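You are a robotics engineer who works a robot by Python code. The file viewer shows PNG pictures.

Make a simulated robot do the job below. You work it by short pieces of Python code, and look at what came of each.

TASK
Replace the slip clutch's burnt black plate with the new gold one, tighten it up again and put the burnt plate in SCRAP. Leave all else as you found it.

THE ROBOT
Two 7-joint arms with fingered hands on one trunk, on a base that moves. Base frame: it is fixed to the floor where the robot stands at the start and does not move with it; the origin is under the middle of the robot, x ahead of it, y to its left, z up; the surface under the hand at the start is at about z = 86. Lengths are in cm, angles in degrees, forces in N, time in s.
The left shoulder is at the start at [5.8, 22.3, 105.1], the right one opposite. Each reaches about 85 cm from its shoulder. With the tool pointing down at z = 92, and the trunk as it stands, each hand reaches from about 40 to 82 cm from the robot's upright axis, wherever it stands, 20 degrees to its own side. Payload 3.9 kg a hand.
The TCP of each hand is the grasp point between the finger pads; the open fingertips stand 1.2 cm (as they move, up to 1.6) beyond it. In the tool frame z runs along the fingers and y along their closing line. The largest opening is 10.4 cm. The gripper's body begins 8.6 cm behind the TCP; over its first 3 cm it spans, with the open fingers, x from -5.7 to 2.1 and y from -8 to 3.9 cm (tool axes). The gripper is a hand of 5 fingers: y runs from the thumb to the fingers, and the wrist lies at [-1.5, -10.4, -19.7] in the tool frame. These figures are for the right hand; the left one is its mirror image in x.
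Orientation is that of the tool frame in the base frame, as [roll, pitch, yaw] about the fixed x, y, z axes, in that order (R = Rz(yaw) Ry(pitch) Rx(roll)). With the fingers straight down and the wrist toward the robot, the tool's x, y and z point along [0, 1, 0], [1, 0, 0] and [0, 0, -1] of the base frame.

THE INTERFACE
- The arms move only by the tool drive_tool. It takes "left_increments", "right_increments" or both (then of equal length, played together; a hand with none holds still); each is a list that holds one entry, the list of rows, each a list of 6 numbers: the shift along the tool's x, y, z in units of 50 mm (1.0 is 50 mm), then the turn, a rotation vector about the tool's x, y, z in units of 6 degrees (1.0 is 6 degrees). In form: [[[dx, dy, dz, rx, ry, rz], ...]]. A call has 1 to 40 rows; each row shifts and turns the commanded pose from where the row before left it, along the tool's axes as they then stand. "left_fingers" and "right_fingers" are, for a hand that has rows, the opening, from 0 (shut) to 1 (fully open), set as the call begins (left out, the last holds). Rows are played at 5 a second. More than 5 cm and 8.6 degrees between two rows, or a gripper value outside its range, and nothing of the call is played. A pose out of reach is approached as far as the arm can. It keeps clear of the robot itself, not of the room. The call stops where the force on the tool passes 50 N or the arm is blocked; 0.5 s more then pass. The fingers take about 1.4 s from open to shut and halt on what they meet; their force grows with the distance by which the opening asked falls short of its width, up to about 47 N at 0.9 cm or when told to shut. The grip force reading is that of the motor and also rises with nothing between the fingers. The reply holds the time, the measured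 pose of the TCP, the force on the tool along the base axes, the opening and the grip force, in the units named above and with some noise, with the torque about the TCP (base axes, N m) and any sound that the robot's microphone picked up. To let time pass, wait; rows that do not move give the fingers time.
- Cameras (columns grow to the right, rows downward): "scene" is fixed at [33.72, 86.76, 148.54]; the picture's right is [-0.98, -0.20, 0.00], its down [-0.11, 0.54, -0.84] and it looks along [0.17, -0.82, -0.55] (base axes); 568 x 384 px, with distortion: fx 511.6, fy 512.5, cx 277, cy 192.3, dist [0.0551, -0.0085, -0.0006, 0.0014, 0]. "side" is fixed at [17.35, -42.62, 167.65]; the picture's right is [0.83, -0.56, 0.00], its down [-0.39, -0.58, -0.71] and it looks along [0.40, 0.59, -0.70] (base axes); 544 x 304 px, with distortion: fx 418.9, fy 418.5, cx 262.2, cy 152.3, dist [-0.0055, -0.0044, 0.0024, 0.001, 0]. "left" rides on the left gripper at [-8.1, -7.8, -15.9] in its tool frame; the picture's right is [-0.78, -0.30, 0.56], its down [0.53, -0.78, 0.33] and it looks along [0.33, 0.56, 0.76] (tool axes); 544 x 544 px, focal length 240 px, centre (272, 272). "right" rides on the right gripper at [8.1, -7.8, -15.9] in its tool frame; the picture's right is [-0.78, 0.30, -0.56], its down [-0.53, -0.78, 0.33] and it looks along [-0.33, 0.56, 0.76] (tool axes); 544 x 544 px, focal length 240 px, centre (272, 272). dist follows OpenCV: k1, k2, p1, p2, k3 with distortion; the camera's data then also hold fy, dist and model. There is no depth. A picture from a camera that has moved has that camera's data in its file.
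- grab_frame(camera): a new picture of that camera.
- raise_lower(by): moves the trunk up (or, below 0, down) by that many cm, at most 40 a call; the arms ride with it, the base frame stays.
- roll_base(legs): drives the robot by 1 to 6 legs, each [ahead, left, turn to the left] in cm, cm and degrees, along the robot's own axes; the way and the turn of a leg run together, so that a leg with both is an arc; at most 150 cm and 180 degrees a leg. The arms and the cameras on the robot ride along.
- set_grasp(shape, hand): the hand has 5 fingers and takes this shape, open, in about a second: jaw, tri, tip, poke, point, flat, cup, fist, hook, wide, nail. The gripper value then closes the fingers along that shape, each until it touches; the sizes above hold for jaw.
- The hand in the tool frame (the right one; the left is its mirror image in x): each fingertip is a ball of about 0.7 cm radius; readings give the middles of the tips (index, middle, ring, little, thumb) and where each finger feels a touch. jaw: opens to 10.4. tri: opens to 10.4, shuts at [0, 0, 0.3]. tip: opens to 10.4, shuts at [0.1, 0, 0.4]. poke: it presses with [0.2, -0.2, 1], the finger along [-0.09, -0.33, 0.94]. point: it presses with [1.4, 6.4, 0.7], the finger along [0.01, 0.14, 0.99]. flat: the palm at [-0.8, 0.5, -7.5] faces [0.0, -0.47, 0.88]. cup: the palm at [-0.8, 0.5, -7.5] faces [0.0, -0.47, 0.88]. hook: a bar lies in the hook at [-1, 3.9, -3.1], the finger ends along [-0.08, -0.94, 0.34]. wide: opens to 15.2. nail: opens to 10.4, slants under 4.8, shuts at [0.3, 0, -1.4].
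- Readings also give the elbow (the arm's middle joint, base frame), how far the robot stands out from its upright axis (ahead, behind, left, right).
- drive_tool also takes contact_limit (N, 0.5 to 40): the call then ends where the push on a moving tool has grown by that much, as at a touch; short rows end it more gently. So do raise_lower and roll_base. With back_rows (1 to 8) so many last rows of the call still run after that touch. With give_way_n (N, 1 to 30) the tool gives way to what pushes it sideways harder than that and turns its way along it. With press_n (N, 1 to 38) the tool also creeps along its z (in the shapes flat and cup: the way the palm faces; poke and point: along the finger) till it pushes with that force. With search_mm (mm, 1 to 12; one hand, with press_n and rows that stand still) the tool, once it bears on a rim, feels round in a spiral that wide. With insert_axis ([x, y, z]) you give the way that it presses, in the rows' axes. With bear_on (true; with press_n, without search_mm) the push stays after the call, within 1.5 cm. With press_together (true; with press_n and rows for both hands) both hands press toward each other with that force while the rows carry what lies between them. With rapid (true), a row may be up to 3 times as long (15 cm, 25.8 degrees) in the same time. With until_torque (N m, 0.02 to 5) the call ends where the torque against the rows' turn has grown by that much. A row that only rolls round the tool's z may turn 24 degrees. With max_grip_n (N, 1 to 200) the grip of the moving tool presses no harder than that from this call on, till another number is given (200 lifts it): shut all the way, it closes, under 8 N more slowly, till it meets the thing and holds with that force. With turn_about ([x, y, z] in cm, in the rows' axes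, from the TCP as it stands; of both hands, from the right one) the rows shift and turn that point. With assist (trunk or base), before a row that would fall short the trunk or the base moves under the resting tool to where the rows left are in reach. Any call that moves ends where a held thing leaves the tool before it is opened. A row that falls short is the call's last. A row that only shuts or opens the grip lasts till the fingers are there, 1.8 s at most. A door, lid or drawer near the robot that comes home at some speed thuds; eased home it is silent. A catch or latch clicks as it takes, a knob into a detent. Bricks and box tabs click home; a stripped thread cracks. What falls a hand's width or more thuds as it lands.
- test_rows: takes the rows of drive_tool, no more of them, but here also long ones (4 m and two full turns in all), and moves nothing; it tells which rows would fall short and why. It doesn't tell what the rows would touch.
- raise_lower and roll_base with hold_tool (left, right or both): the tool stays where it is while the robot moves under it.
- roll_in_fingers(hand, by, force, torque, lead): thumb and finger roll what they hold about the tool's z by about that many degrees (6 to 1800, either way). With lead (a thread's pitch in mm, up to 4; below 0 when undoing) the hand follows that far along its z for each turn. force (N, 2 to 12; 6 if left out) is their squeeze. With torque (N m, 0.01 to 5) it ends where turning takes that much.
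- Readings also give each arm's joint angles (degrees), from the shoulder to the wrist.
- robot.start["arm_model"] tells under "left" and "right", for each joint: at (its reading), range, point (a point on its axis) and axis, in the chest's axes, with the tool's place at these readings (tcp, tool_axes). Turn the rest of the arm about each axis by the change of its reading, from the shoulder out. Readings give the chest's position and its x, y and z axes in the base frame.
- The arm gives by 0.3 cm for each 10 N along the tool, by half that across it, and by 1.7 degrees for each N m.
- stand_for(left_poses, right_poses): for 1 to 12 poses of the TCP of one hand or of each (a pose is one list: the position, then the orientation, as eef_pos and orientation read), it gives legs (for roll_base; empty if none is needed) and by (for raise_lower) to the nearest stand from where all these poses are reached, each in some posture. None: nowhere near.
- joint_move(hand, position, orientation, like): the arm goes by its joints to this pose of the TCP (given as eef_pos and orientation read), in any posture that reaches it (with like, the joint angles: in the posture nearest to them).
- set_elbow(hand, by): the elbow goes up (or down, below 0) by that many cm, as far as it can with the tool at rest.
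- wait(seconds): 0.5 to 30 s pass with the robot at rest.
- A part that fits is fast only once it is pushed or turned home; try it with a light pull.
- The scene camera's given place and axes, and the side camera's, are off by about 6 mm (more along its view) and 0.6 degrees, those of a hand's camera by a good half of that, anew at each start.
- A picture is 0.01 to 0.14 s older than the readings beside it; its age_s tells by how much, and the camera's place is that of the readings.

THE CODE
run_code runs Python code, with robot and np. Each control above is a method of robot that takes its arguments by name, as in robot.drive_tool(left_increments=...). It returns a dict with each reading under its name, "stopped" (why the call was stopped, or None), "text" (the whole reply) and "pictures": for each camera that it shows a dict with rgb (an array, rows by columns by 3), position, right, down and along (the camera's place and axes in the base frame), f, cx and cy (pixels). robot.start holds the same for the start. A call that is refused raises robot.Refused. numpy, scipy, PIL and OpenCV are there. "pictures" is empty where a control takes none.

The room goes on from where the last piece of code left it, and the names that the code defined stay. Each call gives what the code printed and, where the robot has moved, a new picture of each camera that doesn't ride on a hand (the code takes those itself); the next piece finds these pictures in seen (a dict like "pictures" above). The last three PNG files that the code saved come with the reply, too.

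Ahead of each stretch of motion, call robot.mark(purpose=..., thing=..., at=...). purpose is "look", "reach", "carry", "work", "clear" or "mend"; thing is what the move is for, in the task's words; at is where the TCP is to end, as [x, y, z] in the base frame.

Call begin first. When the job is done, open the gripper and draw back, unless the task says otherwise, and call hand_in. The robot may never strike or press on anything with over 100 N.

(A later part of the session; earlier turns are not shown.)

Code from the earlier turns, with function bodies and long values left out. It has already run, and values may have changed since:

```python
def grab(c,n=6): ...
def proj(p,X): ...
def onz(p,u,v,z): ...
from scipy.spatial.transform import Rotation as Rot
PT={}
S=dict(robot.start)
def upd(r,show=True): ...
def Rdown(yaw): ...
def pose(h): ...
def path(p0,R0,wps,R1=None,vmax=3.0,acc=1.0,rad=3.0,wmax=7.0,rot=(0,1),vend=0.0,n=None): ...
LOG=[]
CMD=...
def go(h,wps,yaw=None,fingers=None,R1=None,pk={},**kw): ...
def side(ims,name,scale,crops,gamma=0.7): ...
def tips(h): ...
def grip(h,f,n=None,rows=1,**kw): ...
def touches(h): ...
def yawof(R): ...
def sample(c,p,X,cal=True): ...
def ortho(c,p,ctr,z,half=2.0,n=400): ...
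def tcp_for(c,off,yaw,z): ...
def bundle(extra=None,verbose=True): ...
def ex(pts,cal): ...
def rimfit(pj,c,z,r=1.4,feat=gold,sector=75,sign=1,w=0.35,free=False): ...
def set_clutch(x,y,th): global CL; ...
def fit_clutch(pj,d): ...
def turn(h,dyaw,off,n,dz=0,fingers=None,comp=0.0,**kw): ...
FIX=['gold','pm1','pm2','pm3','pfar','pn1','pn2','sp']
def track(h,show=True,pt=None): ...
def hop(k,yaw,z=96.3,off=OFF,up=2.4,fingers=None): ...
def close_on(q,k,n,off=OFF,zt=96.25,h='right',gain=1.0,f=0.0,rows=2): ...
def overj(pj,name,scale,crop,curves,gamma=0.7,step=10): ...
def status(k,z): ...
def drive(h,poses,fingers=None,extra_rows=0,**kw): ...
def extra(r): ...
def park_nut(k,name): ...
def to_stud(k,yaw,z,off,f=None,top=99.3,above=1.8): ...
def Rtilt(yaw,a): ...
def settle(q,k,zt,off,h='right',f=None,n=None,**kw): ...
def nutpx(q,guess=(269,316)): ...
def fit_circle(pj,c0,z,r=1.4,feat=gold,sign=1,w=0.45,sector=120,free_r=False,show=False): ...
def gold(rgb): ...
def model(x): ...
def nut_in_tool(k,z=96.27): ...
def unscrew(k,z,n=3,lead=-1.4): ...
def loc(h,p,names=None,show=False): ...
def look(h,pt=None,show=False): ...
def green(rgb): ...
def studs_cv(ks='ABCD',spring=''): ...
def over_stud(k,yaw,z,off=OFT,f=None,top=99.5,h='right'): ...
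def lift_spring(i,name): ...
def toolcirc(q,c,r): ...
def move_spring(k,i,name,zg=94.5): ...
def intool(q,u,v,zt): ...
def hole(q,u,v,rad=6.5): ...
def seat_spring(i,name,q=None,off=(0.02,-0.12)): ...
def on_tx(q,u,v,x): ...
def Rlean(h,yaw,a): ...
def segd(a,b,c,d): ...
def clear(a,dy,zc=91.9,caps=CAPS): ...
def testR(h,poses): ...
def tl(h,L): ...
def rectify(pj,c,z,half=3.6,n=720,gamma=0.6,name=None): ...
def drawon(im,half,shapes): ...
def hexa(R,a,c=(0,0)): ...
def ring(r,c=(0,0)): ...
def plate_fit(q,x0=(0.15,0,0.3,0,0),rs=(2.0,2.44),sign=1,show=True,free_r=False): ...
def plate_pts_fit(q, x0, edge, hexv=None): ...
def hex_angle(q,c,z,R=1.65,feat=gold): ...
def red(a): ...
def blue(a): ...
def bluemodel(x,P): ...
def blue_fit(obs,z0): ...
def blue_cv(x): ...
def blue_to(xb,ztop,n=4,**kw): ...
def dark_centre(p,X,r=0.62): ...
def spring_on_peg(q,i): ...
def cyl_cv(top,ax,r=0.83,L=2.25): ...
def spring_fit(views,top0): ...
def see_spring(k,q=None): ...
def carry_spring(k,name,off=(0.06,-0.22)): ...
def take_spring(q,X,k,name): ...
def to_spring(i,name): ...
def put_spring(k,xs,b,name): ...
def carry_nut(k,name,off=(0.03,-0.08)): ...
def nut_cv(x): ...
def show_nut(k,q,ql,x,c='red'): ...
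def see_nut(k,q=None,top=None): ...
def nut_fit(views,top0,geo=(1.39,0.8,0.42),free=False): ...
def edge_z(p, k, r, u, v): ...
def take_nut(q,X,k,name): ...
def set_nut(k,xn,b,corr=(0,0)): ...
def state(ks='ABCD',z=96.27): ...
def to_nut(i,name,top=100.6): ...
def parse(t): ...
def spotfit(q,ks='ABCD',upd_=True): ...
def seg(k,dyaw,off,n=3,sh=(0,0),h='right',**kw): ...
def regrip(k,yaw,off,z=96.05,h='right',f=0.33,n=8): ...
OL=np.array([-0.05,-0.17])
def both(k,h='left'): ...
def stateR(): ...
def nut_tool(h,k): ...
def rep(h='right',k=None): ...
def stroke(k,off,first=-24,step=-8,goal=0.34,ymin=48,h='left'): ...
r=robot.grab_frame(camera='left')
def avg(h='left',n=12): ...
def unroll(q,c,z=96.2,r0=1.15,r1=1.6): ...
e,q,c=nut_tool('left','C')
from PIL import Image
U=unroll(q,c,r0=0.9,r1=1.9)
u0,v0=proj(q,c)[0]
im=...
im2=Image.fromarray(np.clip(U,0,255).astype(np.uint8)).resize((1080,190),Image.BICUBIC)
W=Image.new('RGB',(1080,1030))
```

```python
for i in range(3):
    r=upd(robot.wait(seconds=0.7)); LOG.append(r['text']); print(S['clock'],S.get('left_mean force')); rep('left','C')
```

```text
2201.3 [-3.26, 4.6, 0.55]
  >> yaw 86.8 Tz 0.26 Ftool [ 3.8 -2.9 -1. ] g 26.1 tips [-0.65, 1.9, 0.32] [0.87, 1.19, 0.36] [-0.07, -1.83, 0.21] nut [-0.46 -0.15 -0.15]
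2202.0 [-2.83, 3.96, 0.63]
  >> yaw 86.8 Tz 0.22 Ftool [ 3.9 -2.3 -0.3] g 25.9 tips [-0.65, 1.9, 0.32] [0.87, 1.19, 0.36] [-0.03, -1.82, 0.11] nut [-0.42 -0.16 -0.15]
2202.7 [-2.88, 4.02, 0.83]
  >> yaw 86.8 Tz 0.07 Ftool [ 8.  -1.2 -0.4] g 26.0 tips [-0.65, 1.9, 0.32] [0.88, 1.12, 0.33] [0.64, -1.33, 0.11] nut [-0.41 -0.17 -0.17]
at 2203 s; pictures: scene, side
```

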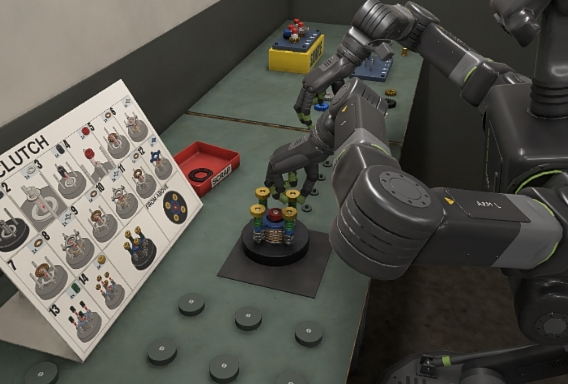

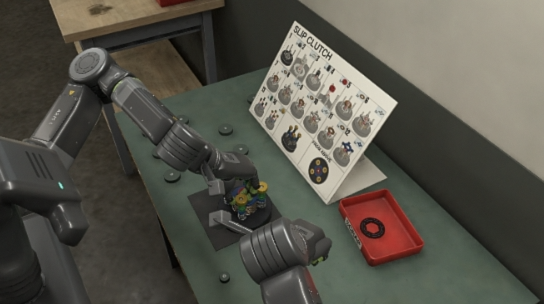

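```python
def regripL(k,yaw,off,z=96.15,f=0.33,n=6):
    h='left'; p0,R0=CMD[h]; t=tcp_for(PT[k],off,yaw,z)+BIAS
    ps=[(p0,R0)]+path(p0,R0,[t],Rdown(yaw),vmax=0.5,acc=0.3,n=n)
    drive(h,ps,f,extra_rows=1)
def clampL(k,off,n,f,zt=96.1,gain=0.6):
    h='left'; e,q,c=nut_tool(h,k); p0,R0=CMD[h]; print('    nut before closing',np.round(e,2))
    d=R0@np.array([e[0]-off[0],e[1]-off[1],0])*gain+np.array([0,0,(zt-pose(h)[0][2])*gain])
    drive(h,[(p0+d,R0)],f,extra_rows=3,max_grip_n=n); return rep(h,k)
BIAS=np.zeros(3)
OL=np.array([0.15,-0.17])
regripL('C',118,OL)
F,T,e=clampL('C',OL,28,0.088)
if abs(e[0]-0.05)<0.25 and np.hypot(*F[:2])<7:
    F,T,e=seg('C',-40,(0,-0.15),5,sh=(0.12,0),h='left')
    grip('left',0.33,rows=2)
```

```text
left t 2206.4 pos [46.44, 8.05, 96.08] ori [180.0, -0.4, 118.3] F [-1.0, 1.2, 0.6] T [-0.01, -0.04, 0.01] gap 3.48 grip 0.1 stopped None
    err [ 0.07 -0.11 -0.07]
    nut before closing [ 0.18 -0.33 -0.1 ]
left t 2207.7 pos [46.32, 8.0, 96.06] ori [-179.9, -0.5, 118.1] F [-3.3, -1.2, -0.1] T [0.0, 0.0, 0.01] gap 2.05 grip 27.9 stopped None
    err [ 0.04 -0.14 -0.1 ]
  >> yaw 118.1 Tz 0.01 Ftool [ 0.5 -3.5  0.1] g 27.9 tips [-0.82, 1.55, 0.32] [0.81, 1.69, 0.32] [0.03, -1.71, 0.26] nut [ 0.08 -0.07 -0.23]
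  >> yaw 78.4 Tz 0.15 Ftool [-1.6 -3.   0.2] g 28.0 tips [-0.91, 1.42, 0.32] [0.96, 1.56, 0.32] [-0.58, -1.61, 0.21] nut [ 0.44 -0.16 -0.01]
left t 2211.4 pos [46.18, 8.13, 96.07] ori [180.0, -0.5, 78.5] F [-3.8, 1.3, 1.5] T [-0.05, -0.08, 0.09] gap 3.45 grip 0.1 stopped None
    err [-0.14 -0.02 -0.09]
    tips [-0.92, 2.45, 0.4] [0.03, -2.61, 0.3] touch ['left_touch: [-, [1.0, 4.27, -0.36], -, -, -]'] ['left_mean force: [-2.21, -0.54, 0.52]']
at 2211 s; pictures: scene, side
```

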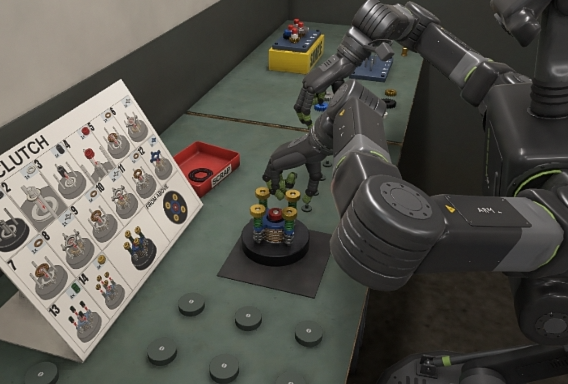

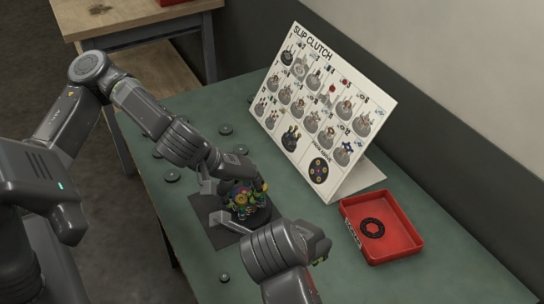

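```python
q=both('C'); qr=stateR()
for k in 'ABCD': print(k,np.round(fit_circle(qr,PT[k],96.2,sector=85,show=True)-PT[k],2))
```

```text
seen tool [46.17  8.03 96.1 ] [-180.    -0.6   78.4] marks ['pm1', 'pm2', 'pn1', 'pn2'] ('target in tool', [0.18, -0.06, -0.0])
   circle [46.17  8.43] n 35 rms 0.084 dr 0.0
    nut in tool [ 0.39 -0.08 -0.1 ]
   circle [51.97 14.53] n 12 rms 0.033 dr 0.0
A [0.58 0.27 0.1 ]
   circle [52.25  9.24] n 18 rms 0.086 dr 0.0
B [0.46 0.62 0.1 ]
   circle [46.65  8.39] n 13 rms 0.064 dr 0.0
C [0.5  0.18 0.1 ]
   circle [46.04 13.92] n 18 rms 0.1 dr 0.0
D [0.29 0.06 0.1 ]
at 2212 s; pictures: l.png, r.png
```

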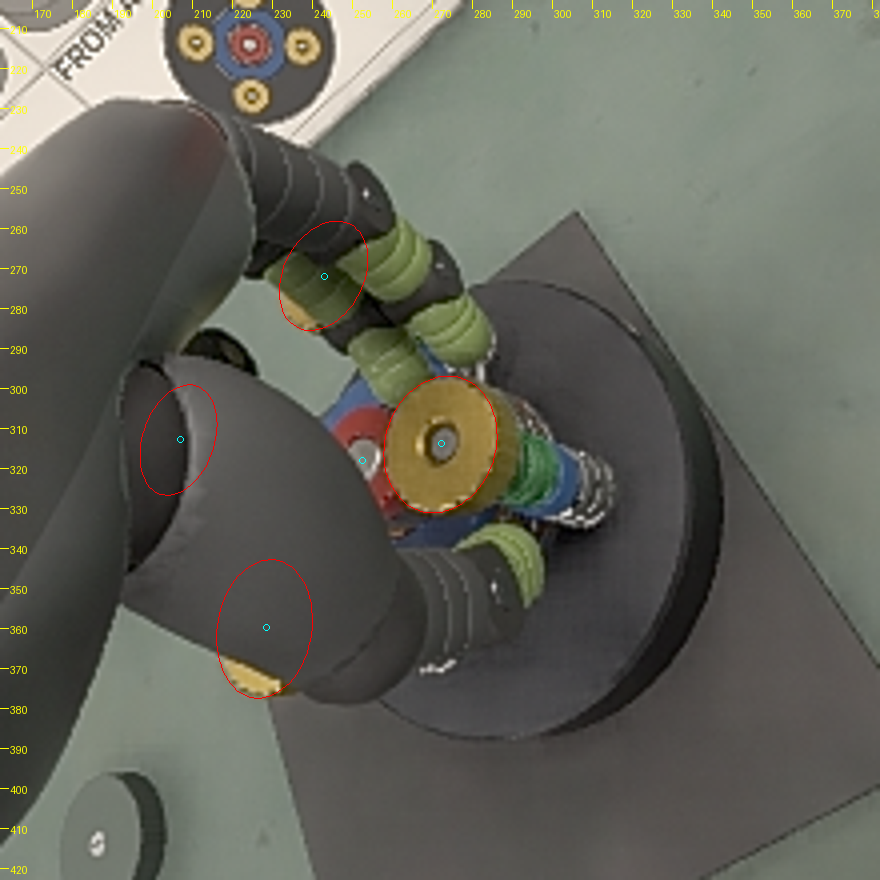

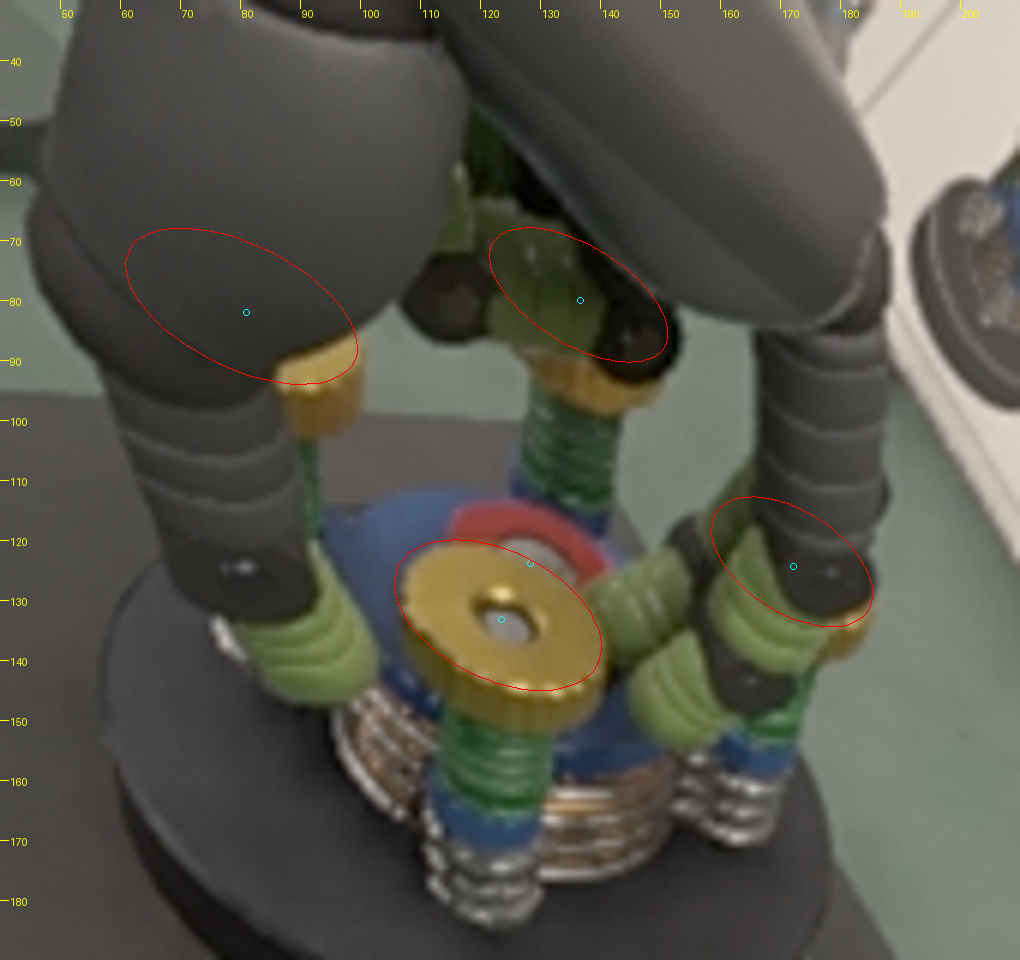

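```python
from scipy import ndimage as ndi
def stud_px(q,k,rad=9):
    a=q['rgb'].astype(float); u,v=proj(q,PT[k])[0]; x0,y0=int(u)-rad,int(v)-rad; n=2*rad+1
    w=a[y0:y0+n,x0:x0+n]; b=w[...,2]; yy,xx=np.mgrid[0:n,0:n]
    near=np.hypot(xx-rad,yy-rad)<6.5
    bs=ndi.uniform_filter(b,3); top=bs[near].max(); base=np.median(b)
    lab,_=ndi.label(b>0.55*top+0.45*base); i=lab[np.unravel_index(np.argmax(np.where(near,bs,0)),b.shape)]
    m=lab==i
    return np.array([x0+xx[m].mean()+.5,y0+yy[m].mean()+.5]),int(m.sum())
def nut_tool(h,k):
    p=grab(h,1); q,_,_=loc(h,p,FIX); q['rgb']=p['rgb']
    uv,n=stud_px(q,k); c=np.array(onz(q,uv[0],uv[1],96.1)); q['n']=n
    return q['tR'].T@(c-q['tp']),q,c
def cc(h='left'):
    t=np.array(S[h+'_fingertips'])[[0,1,4],:2]
    return np.linalg.solve(2*(t[1:]-t[0]),(t[1:]**2).sum(1)-(t[0]**2).sum())
e,q,c=nut_tool('left','C'); print(np.round(e,2),np.round(c,2),q['n'],PT['C'])
OL=np.array([0.08,-0.15])
regripL('C',124,OL,f=0.305)
F,T,e=clampL('C',OL,30,0.082); print('cc',np.round(cc(),2),'cmd err in tool',np.round(CMD['left'][1].T@(pose('left')[0]-CMD['left'][0]),2))
```

```text
[ 0.12 -0.1  -0.  ] [46.1   8.17 96.1 ] 32 [46.15103675  8.21658612 96.1       ]
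left t 2214.4 pos [46.39, 8.09, 96.2] ori [179.6, -0.4, 124.1] F [-0.4, -0.6, -0.2] T [0.02, 0.02, -0.03] gap 3.25 grip 0.0 stopped None
    err [ 0.07 -0.14  0.05]
    nut before closing [ 0.07 -0.37 -0.07]
left t 2215.9 pos [46.4, 7.91, 96.04] ori [179.6, -0.4, 124.1] F [-0.2, 0.6, 0.9] T [-0.01, 0.03, 0.02] gap 1.78 grip 30.4 stopped None
    err [ 0.19 -0.25 -0.05]
  >> yaw 124.1 Tz 0.02 Ftool [ 0.6  0.2 -0.9] g 30.4 tips [-0.76, 1.72, 0.38] [0.9, 1.83, 0.35] [-0.01, -1.64, 0.3] nut [ 0.21 -0.08 -0.06]
cc [0.18 0.17] cmd err in tool [-0.31  0.02  0.05]
at 2216 s; pictures: scene, side
```

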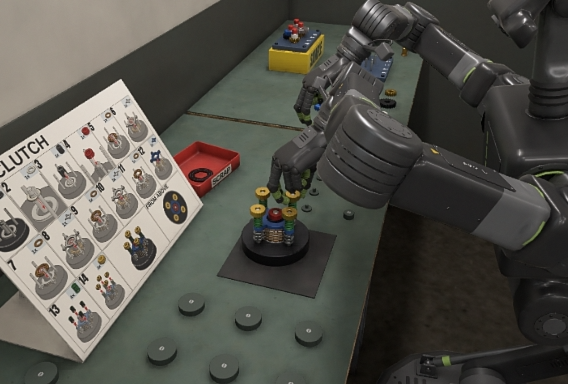

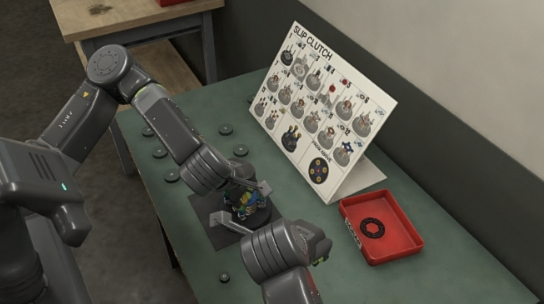

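```python
def brisk(k,xn,yn,dyaw=-38,n=5,end=-0.45,goal=0.33,h='left',fo=0.305):
    p0,R0=CMD[h]; er=R0.T@(pose(h)[0]-p0); o0=np.array([xn+er[0],yn+er[1],0.]); c=p0+R0@o0; ps=[]
    for f in np.arange(1,n+1)/n:
        R=Rot.from_euler('z',dyaw*f,degrees=True).as_matrix()@R0
        o=o0+np.array([(end-o0[0])*f,0,0]); ps.append((c-R@o,R))
    r=drive(h,ps,until_torque=goal)
    p,R=pose(h); tp=S[h+'_fingertips']; T=S[h+'_torque'][2]
    print('  >> T',T,'Ftool',np.round(R.T@np.array(S[h+'_force']),1),'tips',tp[0],tp[1],tp[4],'cc',np.round(cc(h),2))
    if r['stopped']:
        yw=S[h+'_orientation'][2]; CMD[h]=(p,Rdown(yw))
    grip(h,fo,rows=2); return r,T
r,T=brisk('C',0.2,-0.08)
q=both('C'); qr=stateR()
```

```text
left t 2217.4 pos [46.19, 8.09, 96.0] ori [179.9, -0.3, 86.3] F [-2.7, -6.3, -0.1] T [0.0, 0.0, 0.31] gap 1.63 grip 29.8 stopped None
    err [-0.13 -0.39 -0.09]
  >> T 0.31 Ftool [-6.5 -2.3  0.1] tips [-1.09, 1.47, 0.3] [1.09, 1.48, 0.29] [-1.02, -1.48, 0.22] cc [0.01 0.02]
left t 2219.6 pos [46.15, 8.31, 96.09] ori [179.8, -0.4, 86.5] F [-3.2, 1.4, -0.1] T [-0.03, 0.0, 0.12] gap 3.36 grip 0.1 stopped None
    err [-0.17 -0.17  0.  ]
    tips [-0.89, 2.34, 0.41] [-0.05, -2.44, 0.26] touch ['left_touch: [-, [0.64, 4.32, -0.31], -, -, -]'] ['left_mean force: [-1.51, -0.54, 0.23]']
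    seen tool [46.19  8.27 96.01] [179.9  -0.5  86.2] marks ['pm1', 'pn1', 'pn2'] ('target in tool', [-0.06, -0.03, -0.09])
   circle [46.07  8.28] n 35 rms 0.033 dr 0.0
    nut in tool [ 0.   -0.12 -0.19]
at 2220 s; pictures: scene, side, l.png, r.png
```

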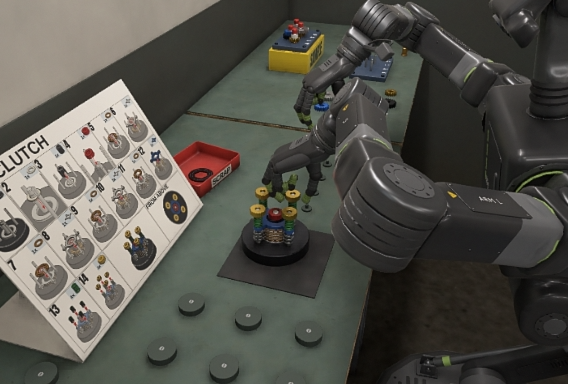

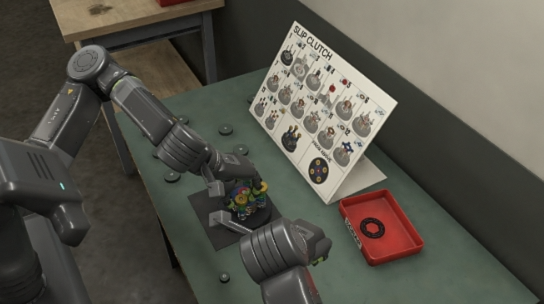

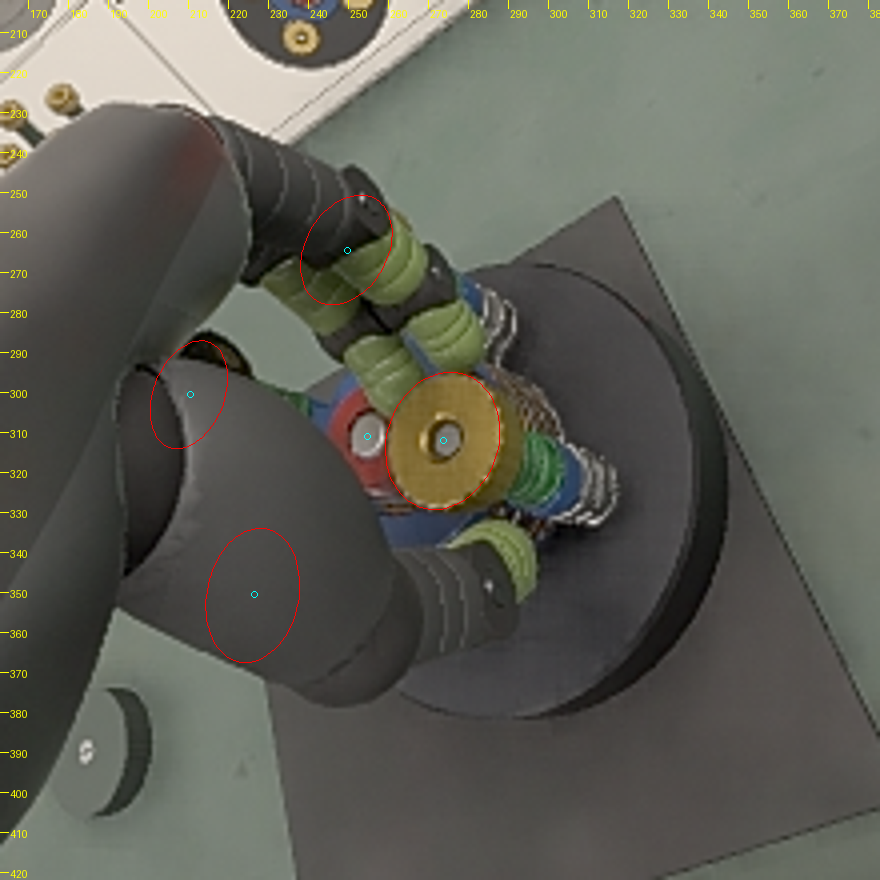

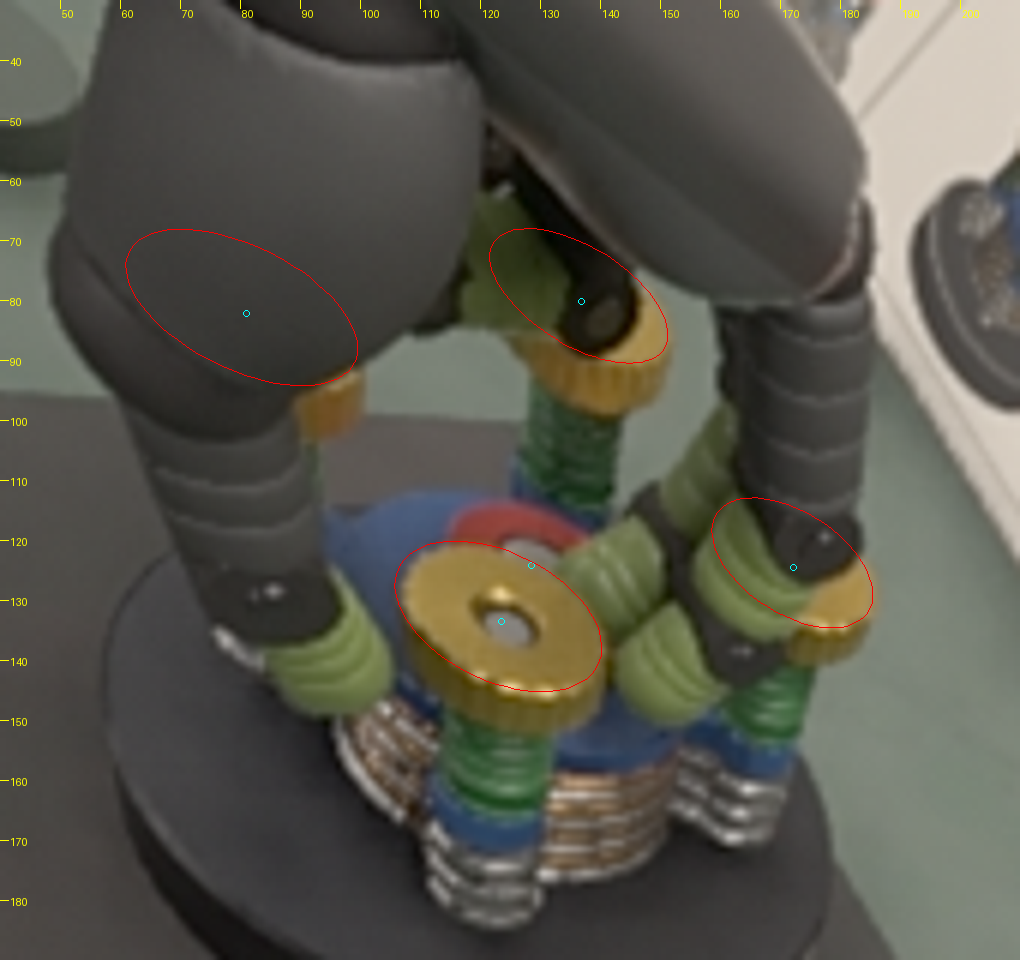

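```python
def hop(k,yaw,off,h='left',f=0.32,z=97.7,back=0.0):
    p0,R0=CMD[h]; t=tcp_for(PT[k],off,yaw,z); b=-R0[:,1]*back
    go(h,[p0+b+[0,0,0.6],[p0[0]+b[0],p0[1]+b[1],98.8],[t[0],t[1],99.0],t],yaw,fingers=f,pk=dict(vmax=3,acc=0.7,rad=2.0,rot=(0.25,0.85)),extra_rows=1)
    e,q,c=nut_tool(h,k); print('    nut in tool',np.round(e,2),np.round(c,2),q['n'],list(q['marks'])); return e,q,c
def lower(e,off,h='left',zt=96.12):
    p0,R0=CMD[h]; d=R0@np.array([e[0]-off[0],e[1]-off[1],0])*0.7+np.array([0,0,zt-pose(h)[0][2]])
    go(h,[p0+d],pk=dict(vmax=0.8,acc=0.4))
robot.mark(purpose="reach", thing="third thumb nut to tighten", at=[51.8,8.65,96.1])
OL=np.array([0.03,-0.15])
e,q,c=hop('B',124,OL,f=0.305,back=0.2)
q=both('B')
```

```text
left t 2222.8 pos [52.12, 8.59, 97.64] ori [179.8, -0.3, 124.4] F [0.0, -0.4, 0.5] T [0.01, 0.0, 0.03] gap 3.49 grip 0.0 stopped None
    err [ 0.19 -0.09 -0.06]
    nut in tool [ 0.16 -0.3   1.72] [51.87  8.57 96.1 ] 29 ['pn1']
    seen tool [52.2   8.59 97.82] [179.9  -0.5 124.3] marks ['pn1'] ('target in tool', [0.24, -0.33, 1.72])
   circle [51.85  8.7 ] n 41 rms 0.021 dr 0.0
    nut in tool [ 0.27 -0.24  1.62]
at 2223 s; pictures: scene, side, l.png
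```

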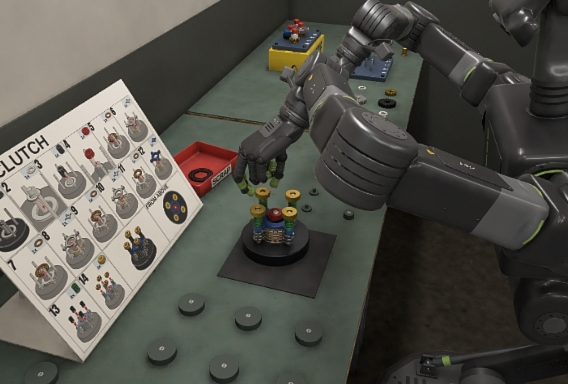

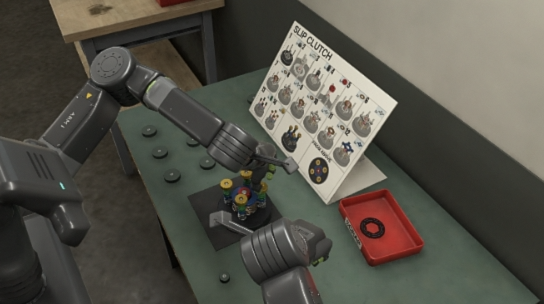

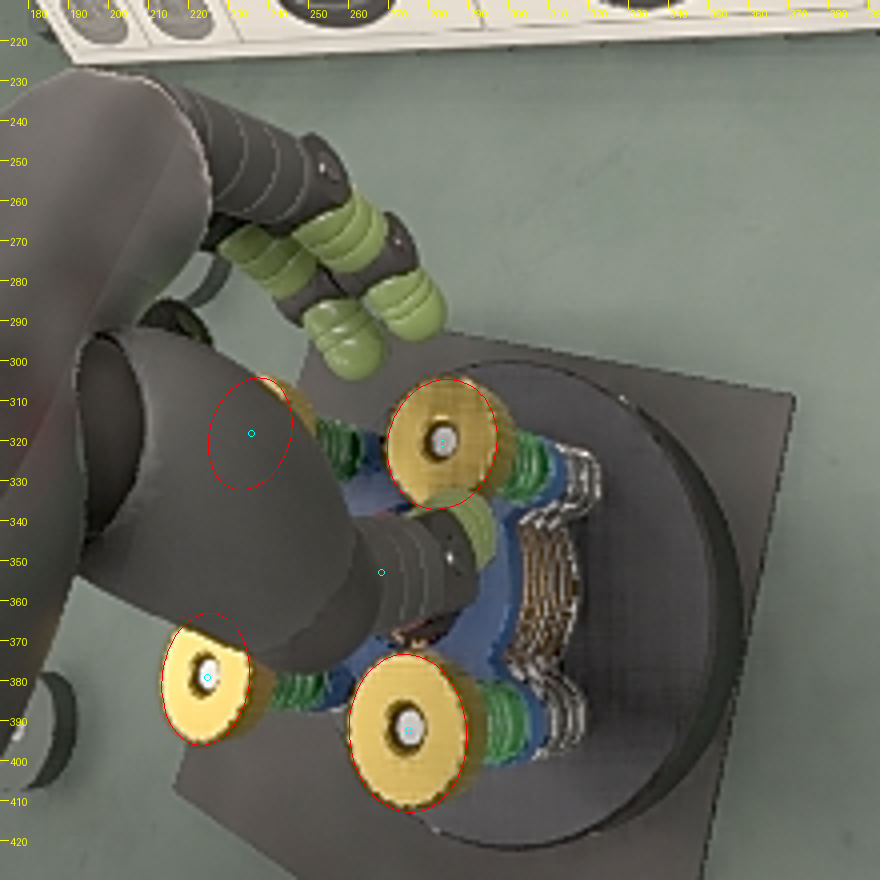

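```python
lower(np.array([0.2,-0.28]),OL)
F,T,e=clampL('B',OL,31,0.08); print('cc',np.round(cc(),2),'cmd err in tool',np.round(CMD['left'][1].T@(pose('left')[0]-CMD['left'][0]),2))
```

```text
left t 2223.9 pos [51.91, 8.64, 96.04] ori [179.9, -0.3, 124.4] F [0.1, -0.3, -0.7] T [0.0, 0.03, 0.0] gap 3.49 grip 0.1 stopped None
    err [ 0.12 -0.09 -0.14]
    nut before closing [-0.06 -0.28 -0.09]
left t 2225.8 pos [51.84, 8.61, 96.05] ori [179.9, -0.3, 124.4] F [-1.5, -0.2, 0.8] T [0.02, 0.01, 0.05] gap 1.68 grip 31.5 stopped None
    err [ 0.08 -0.03 -0.17]
  >> yaw 124.4 Tz 0.05 Ftool [ 0.7 -1.3 -0.8] g 31.5 tips [-0.93, 1.57, 0.39] [1.1, 1.43, 0.34] [0.08, -1.82, 0.22] nut [-0.01 -0.22  0.03]
cc [-0.02 -0.  ] cmd err in tool [-0.07  0.05  0.17]
at 2226 s; pictures: scene, side
```

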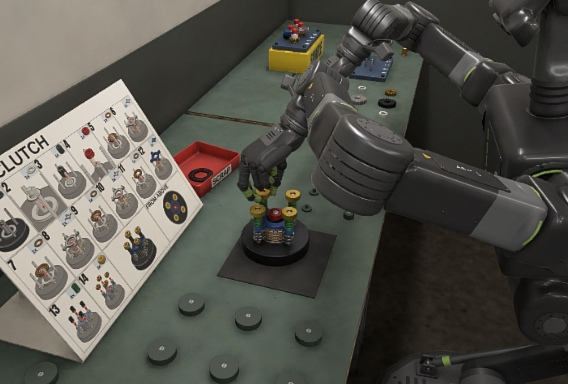

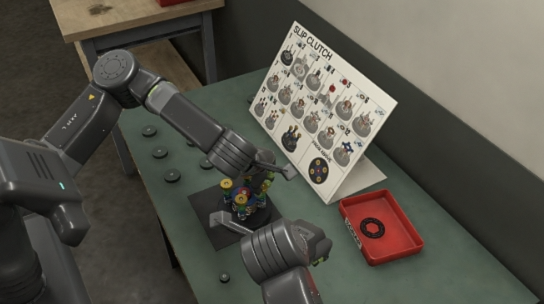

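```python
robot.mark(purpose="work", thing="third thumb nut to tighten", at=[51.8,8.65,96.1])
r,T=brisk('B',-0.01,-0.15,dyaw=-41,n=5,end=-0.43,goal=0.35)
q=both('B'); qr=stateR()
```

```text
left t 2227.3 pos [52.01, 8.68, 96.14] ori [-180.0, -0.1, 82.9] F [-3.0, -2.8, 0.2] T [-0.06, -0.01, 0.03] gap 1.64 grip 31.4 stopped None
    err [ 0.14 -0.25 -0.08]
  >> T 0.03 Ftool [-3.1 -2.6 -0.2] tips [-0.69, 1.54, 0.37] [0.97, 1.39, 0.29] [-0.19, -1.82, 0.26] cc [ 0.   -0.07]
left t 2229.9 pos [51.86, 8.62, 96.17] ori [-179.9, -0.2, 82.9] F [0.3, 0.0, -0.8] T [0.01, 0.02, 0.0] gap 3.12 grip 0.2 stopped None
    err [-0.01 -0.31 -0.05]
    tips [-0.81, 2.3, 0.53] [-0.02, -2.43, 0.25] touch [] ['left_mean force: [0.01, -0.22, 0.18]']
    seen tool [51.9   8.62 96.15] [-179.8   -0.3   82.8] marks ['pm1', 'pm2'] ('target in tool', [-0.01, -0.1, 0.05])
   circle [51.72  8.56] n 37 rms 0.014 dr 0.0
    nut in tool [-0.08 -0.16 -0.05]
at 2230 s; pictures: scene, side, l.png, r.png
```

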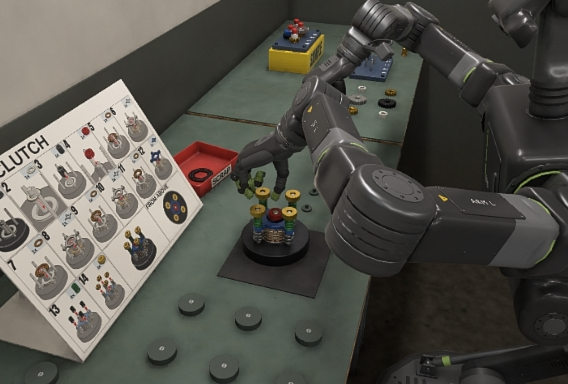

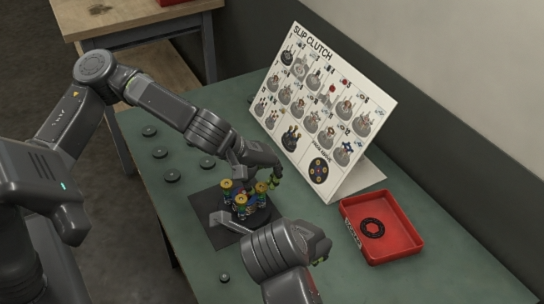

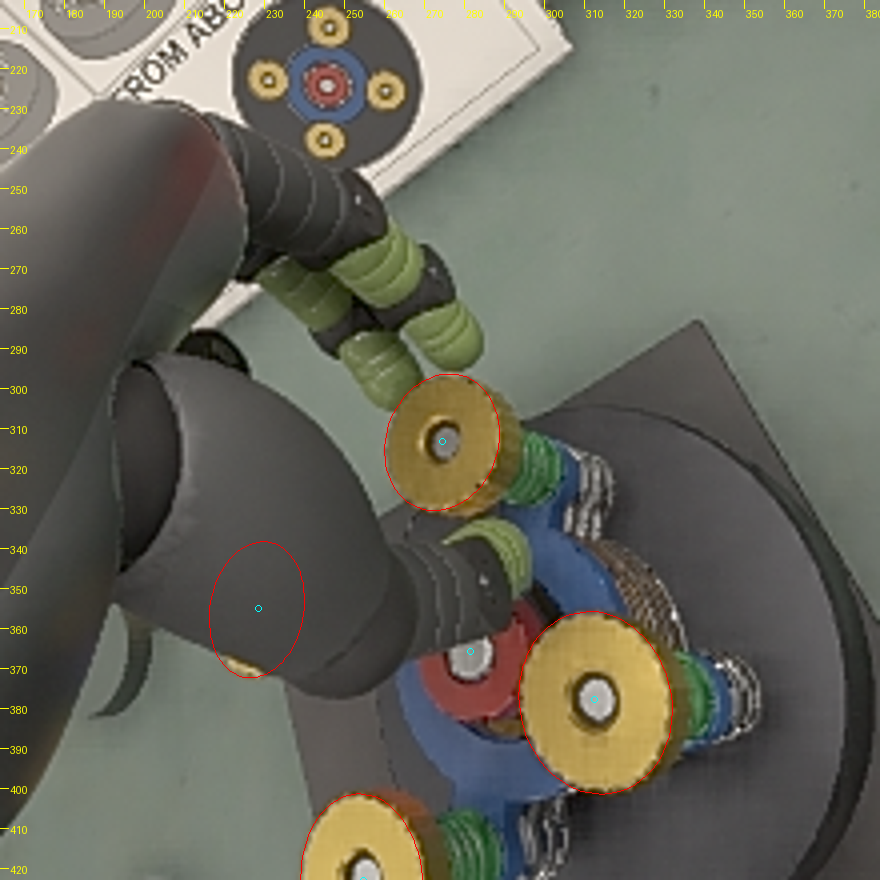

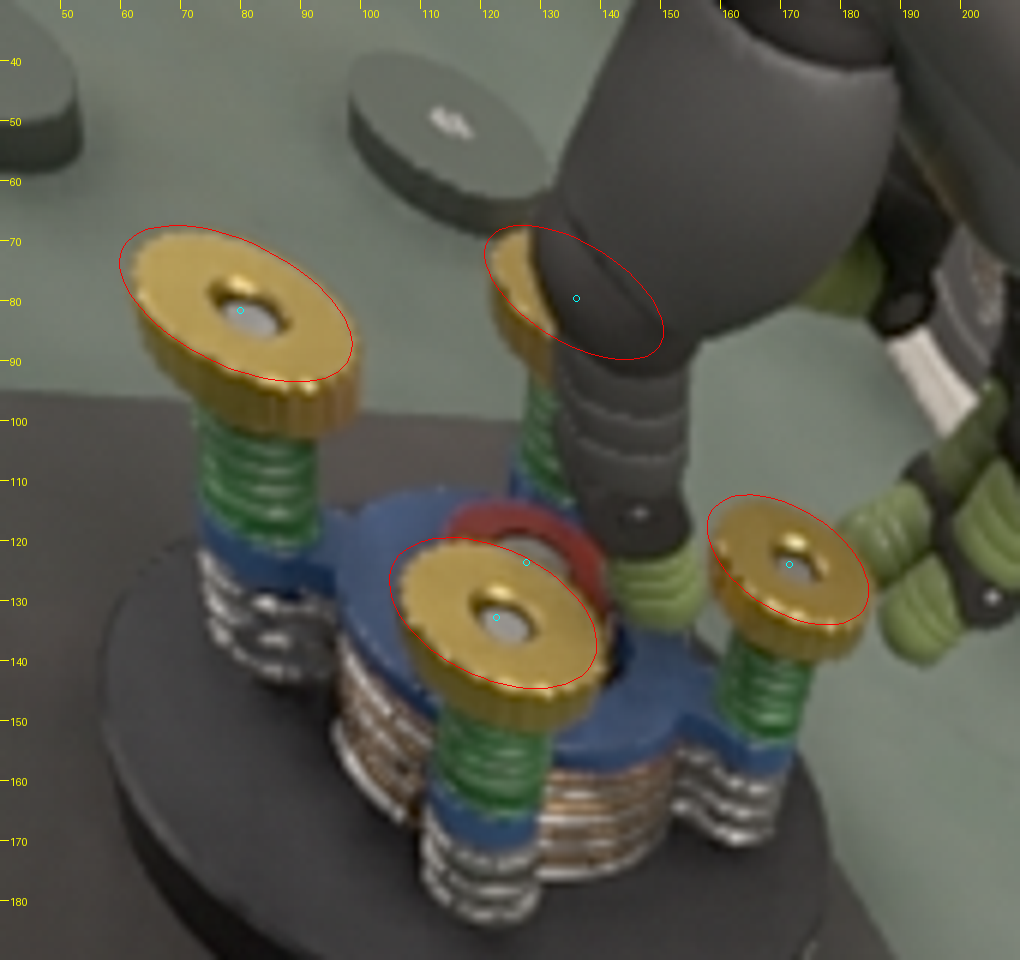

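```python
def rundown(k,y0=130,dy=-80,n=10,N=19,goal=0.13,h='left'):
    OR=np.array([0.08,-0.15]); yw=S[h+'_orientation'][2]
    regripL(k,y0,OR,f=0.305,n=max(4,int(np.ceil(abs(y0-yw)/7.0))+1))
    F,T0,e=clampL(k,OR,N,0.125)
    p0,R0=CMD[h]; er=R0.T@(pose(h)[0]-p0); o0=np.array([e[0]+er[0],e[1]+er[1],0.]); c=p0+R0@o0; ps=[]
    for f in np.arange(1,n+1)/n:
        R=Rot.from_euler('z',dy*f,degrees=True).as_matrix()@R0
        o=o0+np.array([(-0.22-o0[0])*min(1,2.5*f),0,0]); ps.append((c-R@o,R))
    r=drive(h,ps,until_torque=goal)
    p,R=pose(h); tp=S[h+'_fingertips']; T=S[h+'_torque'][2]
    print('  >> T',T,'Ftool',np.round(R.T@np.array(S[h+'_force']),1),'tips',tp[0],tp[1],tp[4],'cc',np.round(cc(h),2))
    if r['stopped']: CMD[h]=(p,Rdown(S[h+'_orientation'][2]))
    return r,T
r,T=rundown('B')
if r['stopped'] or T>0.12: grip('left',0.305,rows=2)
qr=stateR()
```

```text
left t 2232.1 pos [52.11, 8.62, 96.2] ori [-179.8, -0.3, 130.0] F [-0.5, -0.7, 0.1] T [0.0, 0.01, 0.01] gap 3.11 grip 0.0 stopped None
    err [ 0.15 -0.04  0.05]
    nut before closing [ 0.1  -0.33  0.09]
left t 2233.3 pos [52.0, 8.48, 96.01] ori [-179.8, -0.3, 129.8] F [-1.3, -1.1, 0.2] T [0.0, 0.0, -0.07] gap 2.14 grip 19.0 stopped None
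    err [ 0.13 -0.12 -0.08]
  >> yaw 129.8 Tz -0.07 Ftool [-0.  -1.7 -0.2] g 19.0 tips [-0.77, 1.74, 0.31] [0.92, 1.59, 0.25] [-0.03, -1.75, 0.23] nut [ 0.18 -0.17 -0.  ]
left t 2234.7 pos [51.84, 8.85, 96.02] ori [-180.0, -0.7, 108.2] F [-2.1, -1.5, -0.1] T [0.02, 0.01, 0.23] gap 1.95 grip 18.8 stopped stopped in row 5 (left hand): the torque grew by the amount asked; the commanded pose is now the measured one
  >> T 0.23 Ftool [-0.8 -2.5  0.1] tips [-0.96, 1.68, 0.42] [0.95, 1.47, 0.3] [-0.59, -1.8, 0.28] cc [-0.18  0.  ]
left t 2236.4 pos [51.87, 8.9, 96.0] ori [179.9, -0.6, 107.7] F [0.1, -0.1, -0.5] T [-0.03, 0.02, -0.01] gap 3.19 grip 0.0 stopped None
    err [ 0.03  0.05 -0.02]
    tips [-0.91, 2.33, 0.43] [0.0, -2.37, 0.32] touch [] ['left_mean force: [-0.59, -0.41, -0.13]']
at 2236 s; pictures: scene, side, r.png
```

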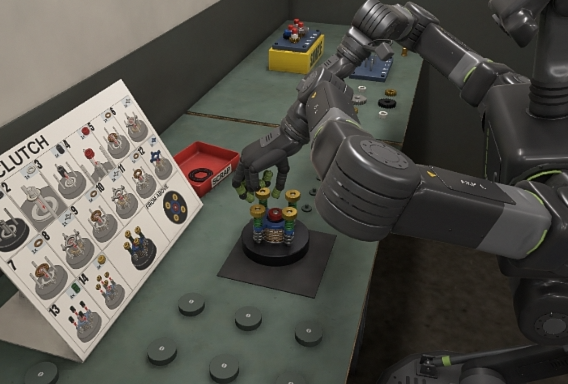

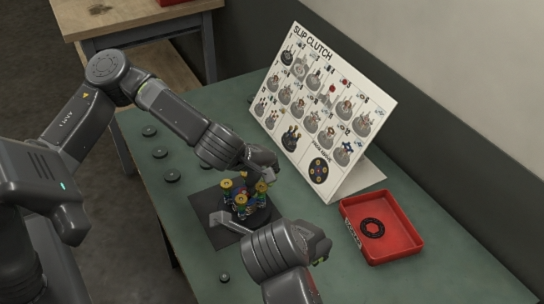

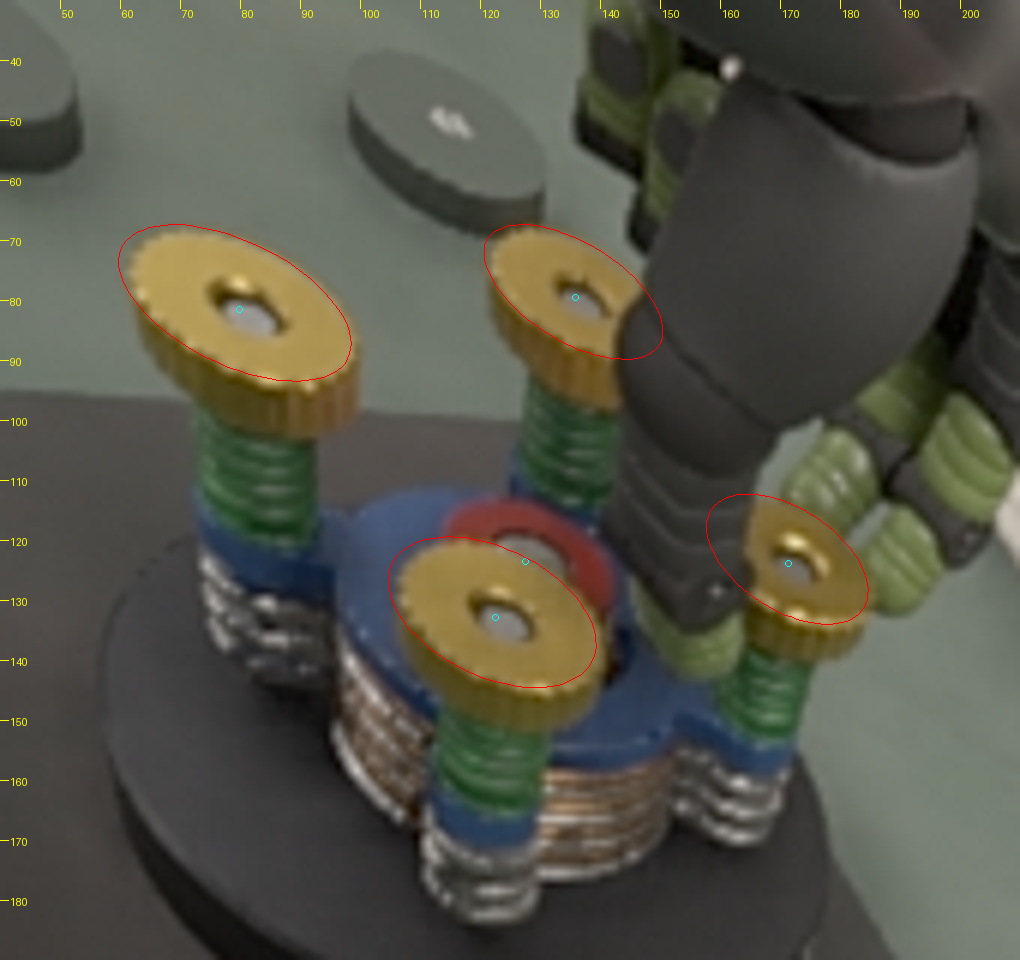

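```python
OL=np.array([0.02,-0.15])
regripL('B',124,OL,f=0.305,n=4)
F,T,e=clampL('B',OL,31,0.08); c_=cc(); print('cc',np.round(c_,2),'cmd err in tool',np.round(CMD['left'][1].T@(pose('left')[0]-CMD['left'][0]),2))
xn=0.6*e[0]+0.4*c_[0]
if -0.12<xn<0.3 and np.hypot(*F[:2])<6:
    r,T=brisk('B',xn,-0.12,dyaw=-38,n=5,end=-0.5,goal=0.37)
qr=stateR()
```

```text
left t 2238.1 pos [51.99, 8.63, 96.14] ori [179.9, -0.8, 123.6] F [-0.6, -1.0, -0.2] T [-0.01, -0.03, -0.04] gap 3.19 grip 0.1 stopped None
    err [ 0.06 -0.06 -0.01]
    nut before closing [ 0.01 -0.18  0.12]
left t 2239.6 pos [51.78, 8.55, 96.07] ori [179.9, -0.9, 123.3] F [-2.7, -2.2, -0.5] T [-0.02, 0.02, -0.01] gap 1.97 grip 30.8 stopped None
    err [-0.14 -0.12 -0.06]
  >> yaw 123.3 Tz -0.01 Ftool [-0.4 -3.5  0.5] g 30.8 tips [-0.93, 1.7, 0.3] [1.04, 1.65, 0.27] [0.04, -1.72, 0.16] nut [ 0.05 -0.09 -0.03]
cc [0.02 0.12] cmd err in tool [-0.02 -0.18  0.06]
left t 2241.1 pos [51.97, 8.57, 96.1] ori [-179.7, -0.3, 85.6] F [-3.4, -5.3, -0.3] T [-0.01, -0.05, 0.3] gap 1.88 grip 31.5 stopped None
    err [-0.03 -0.42 -0.03]
  >> T 0.3 Ftool [-5.5 -3.   0.3] tips [-0.89, 1.54, 0.3] [0.99, 1.51, 0.27] [-0.98, -1.58, 0.18] cc [ 0.02 -0.05]
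left t 2243.2 pos [52.04, 8.71, 96.1] ori [-179.7, -0.3, 85.5] F [0.3, -0.2, -0.4] T [0.0, 0.02, 0.03] gap 3.08 grip 0.1 stopped None
    err [ 0.04 -0.28 -0.03]
    tips [-0.87, 2.24, 0.43] [-0.13, -2.42, 0.36] touch [] ['left_mean force: [-0.75, -1.22, 0.09]']
at 2243 s; pictures: scene, side, r.png
```

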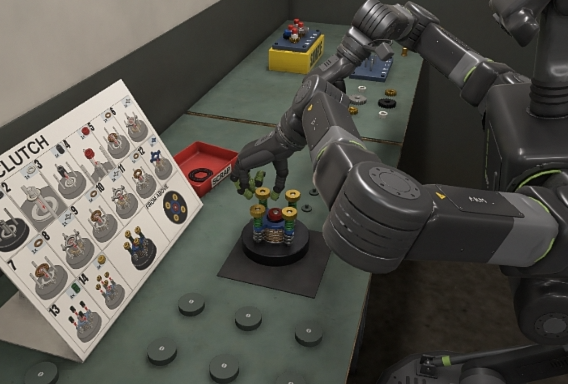

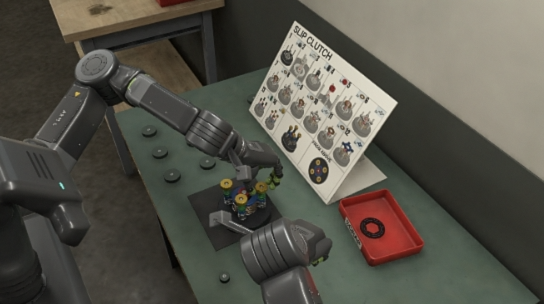

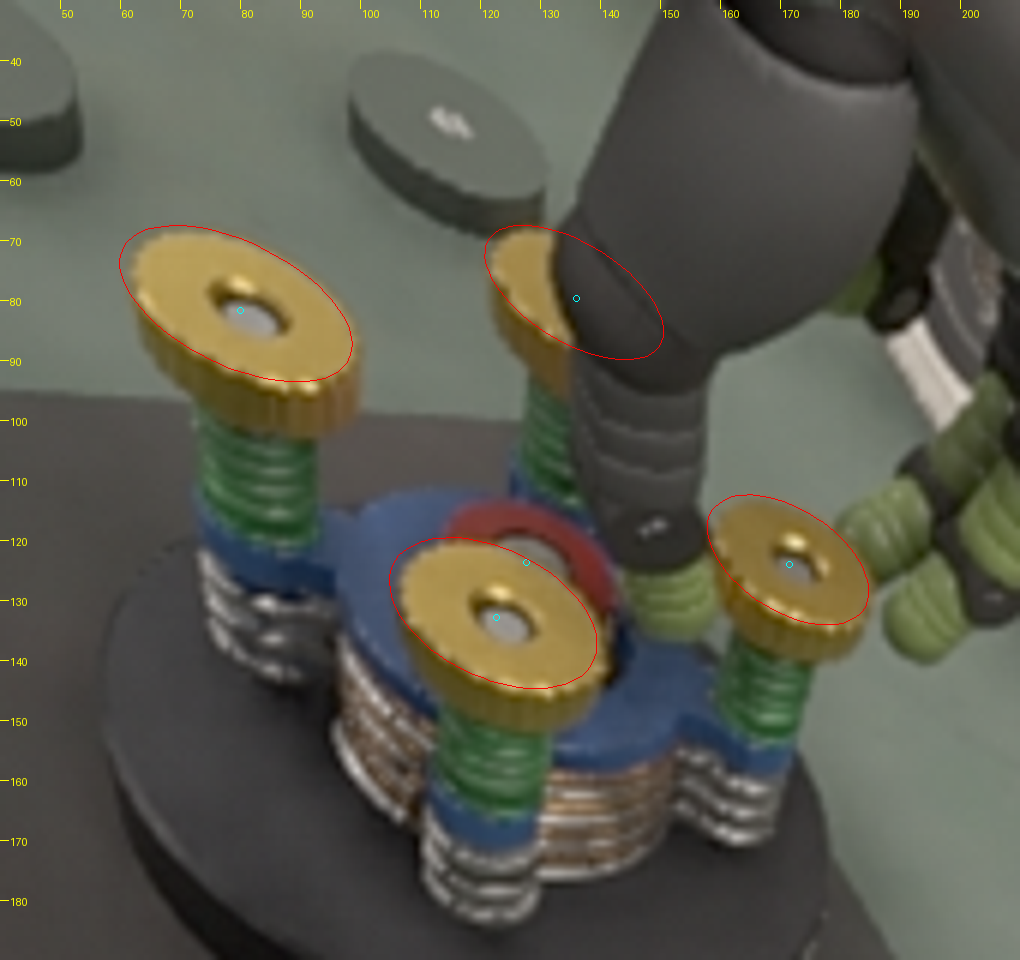

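```python
F,T0,e=clampL('B',np.array([0.0,-0.15]),19,0.125)
p0,R0=CMD['left']; er=R0.T@(pose('left')[0]-p0)
r=turn('left',15,(e[0]+er[0],e[1]+er[1]),4,until_torque=0.14)
p,R=pose('left'); print('T',S['left_torque'],'F',np.round(R.T@np.array(S['left_force']),1),S['left_fingertips'],np.round(cc(),2))
if r['stopped']: CMD['left']=(p,Rdown(S['left_orientation'][2]))
grip('left',0.305,rows=2)
```

```text
nut before closing [-0.12 -0.31 -0.05]
left t 2244.5 pos [51.9, 8.73, 96.16] ori [-179.7, -0.4, 85.4] F [-0.6, 0.4, 0.0] T [0.0, 0.02, -0.02] gap 1.84 grip 13.4 stopped None
    err [ 0.   -0.2   0.03]
  >> yaw 85.4 Tz -0.02 Ftool [ 0.4 -0.6  0. ] g 13.4 tips [-0.88, 1.66, 0.36] [0.9, 1.48, 0.26] [0.1, -1.85, 0.31] nut [-0.27 -0.17  0.09]
left t 2245.8 pos [51.84, 8.82, 96.21] ori [-179.9, -0.6, 100.4] F [-1.0, -0.6, -0.2] T [-0.01, -0.01, -0.04] gap 1.9 grip 13.6 stopped None
    err [ 0.07 -0.14  0.08]
    tips [-0.9, 1.91, 0.35] [-0.04, -1.73, 0.25] touch ['left_touch: [[-0.76, 1.31, 0.42], [0.43, 1.1, 0.29], -, -, [-0.04, -1.22, 0.28]]'] []
T [-0.01, -0.01, -0.04] F [-0.4 -1.1  0.2] [[-0.9, 1.91, 0.35], [0.94, 1.45, 0.26], [2.46, -0.52, -6.48], [3.62, -0.67, -7.0], [-0.04, -1.73, 0.25]] [-0.37  0.11]
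left t 2247.5 pos [51.84, 8.84, 96.2] ori [-179.9, -0.7, 100.3] F [-1.5, 0.6, -0.4] T [-0.01, 0.01, -0.01] gap 3.19 grip 0.1 stopped None
    err [ 0.07 -0.12  0.07]
    tips [-0.86, 2.3, 0.41] [-0.01, -2.33, 0.33] touch [] ['left_mean force: [-0.13, -0.1, 0.15]']
at 2248 s; pictures: scene, side
```

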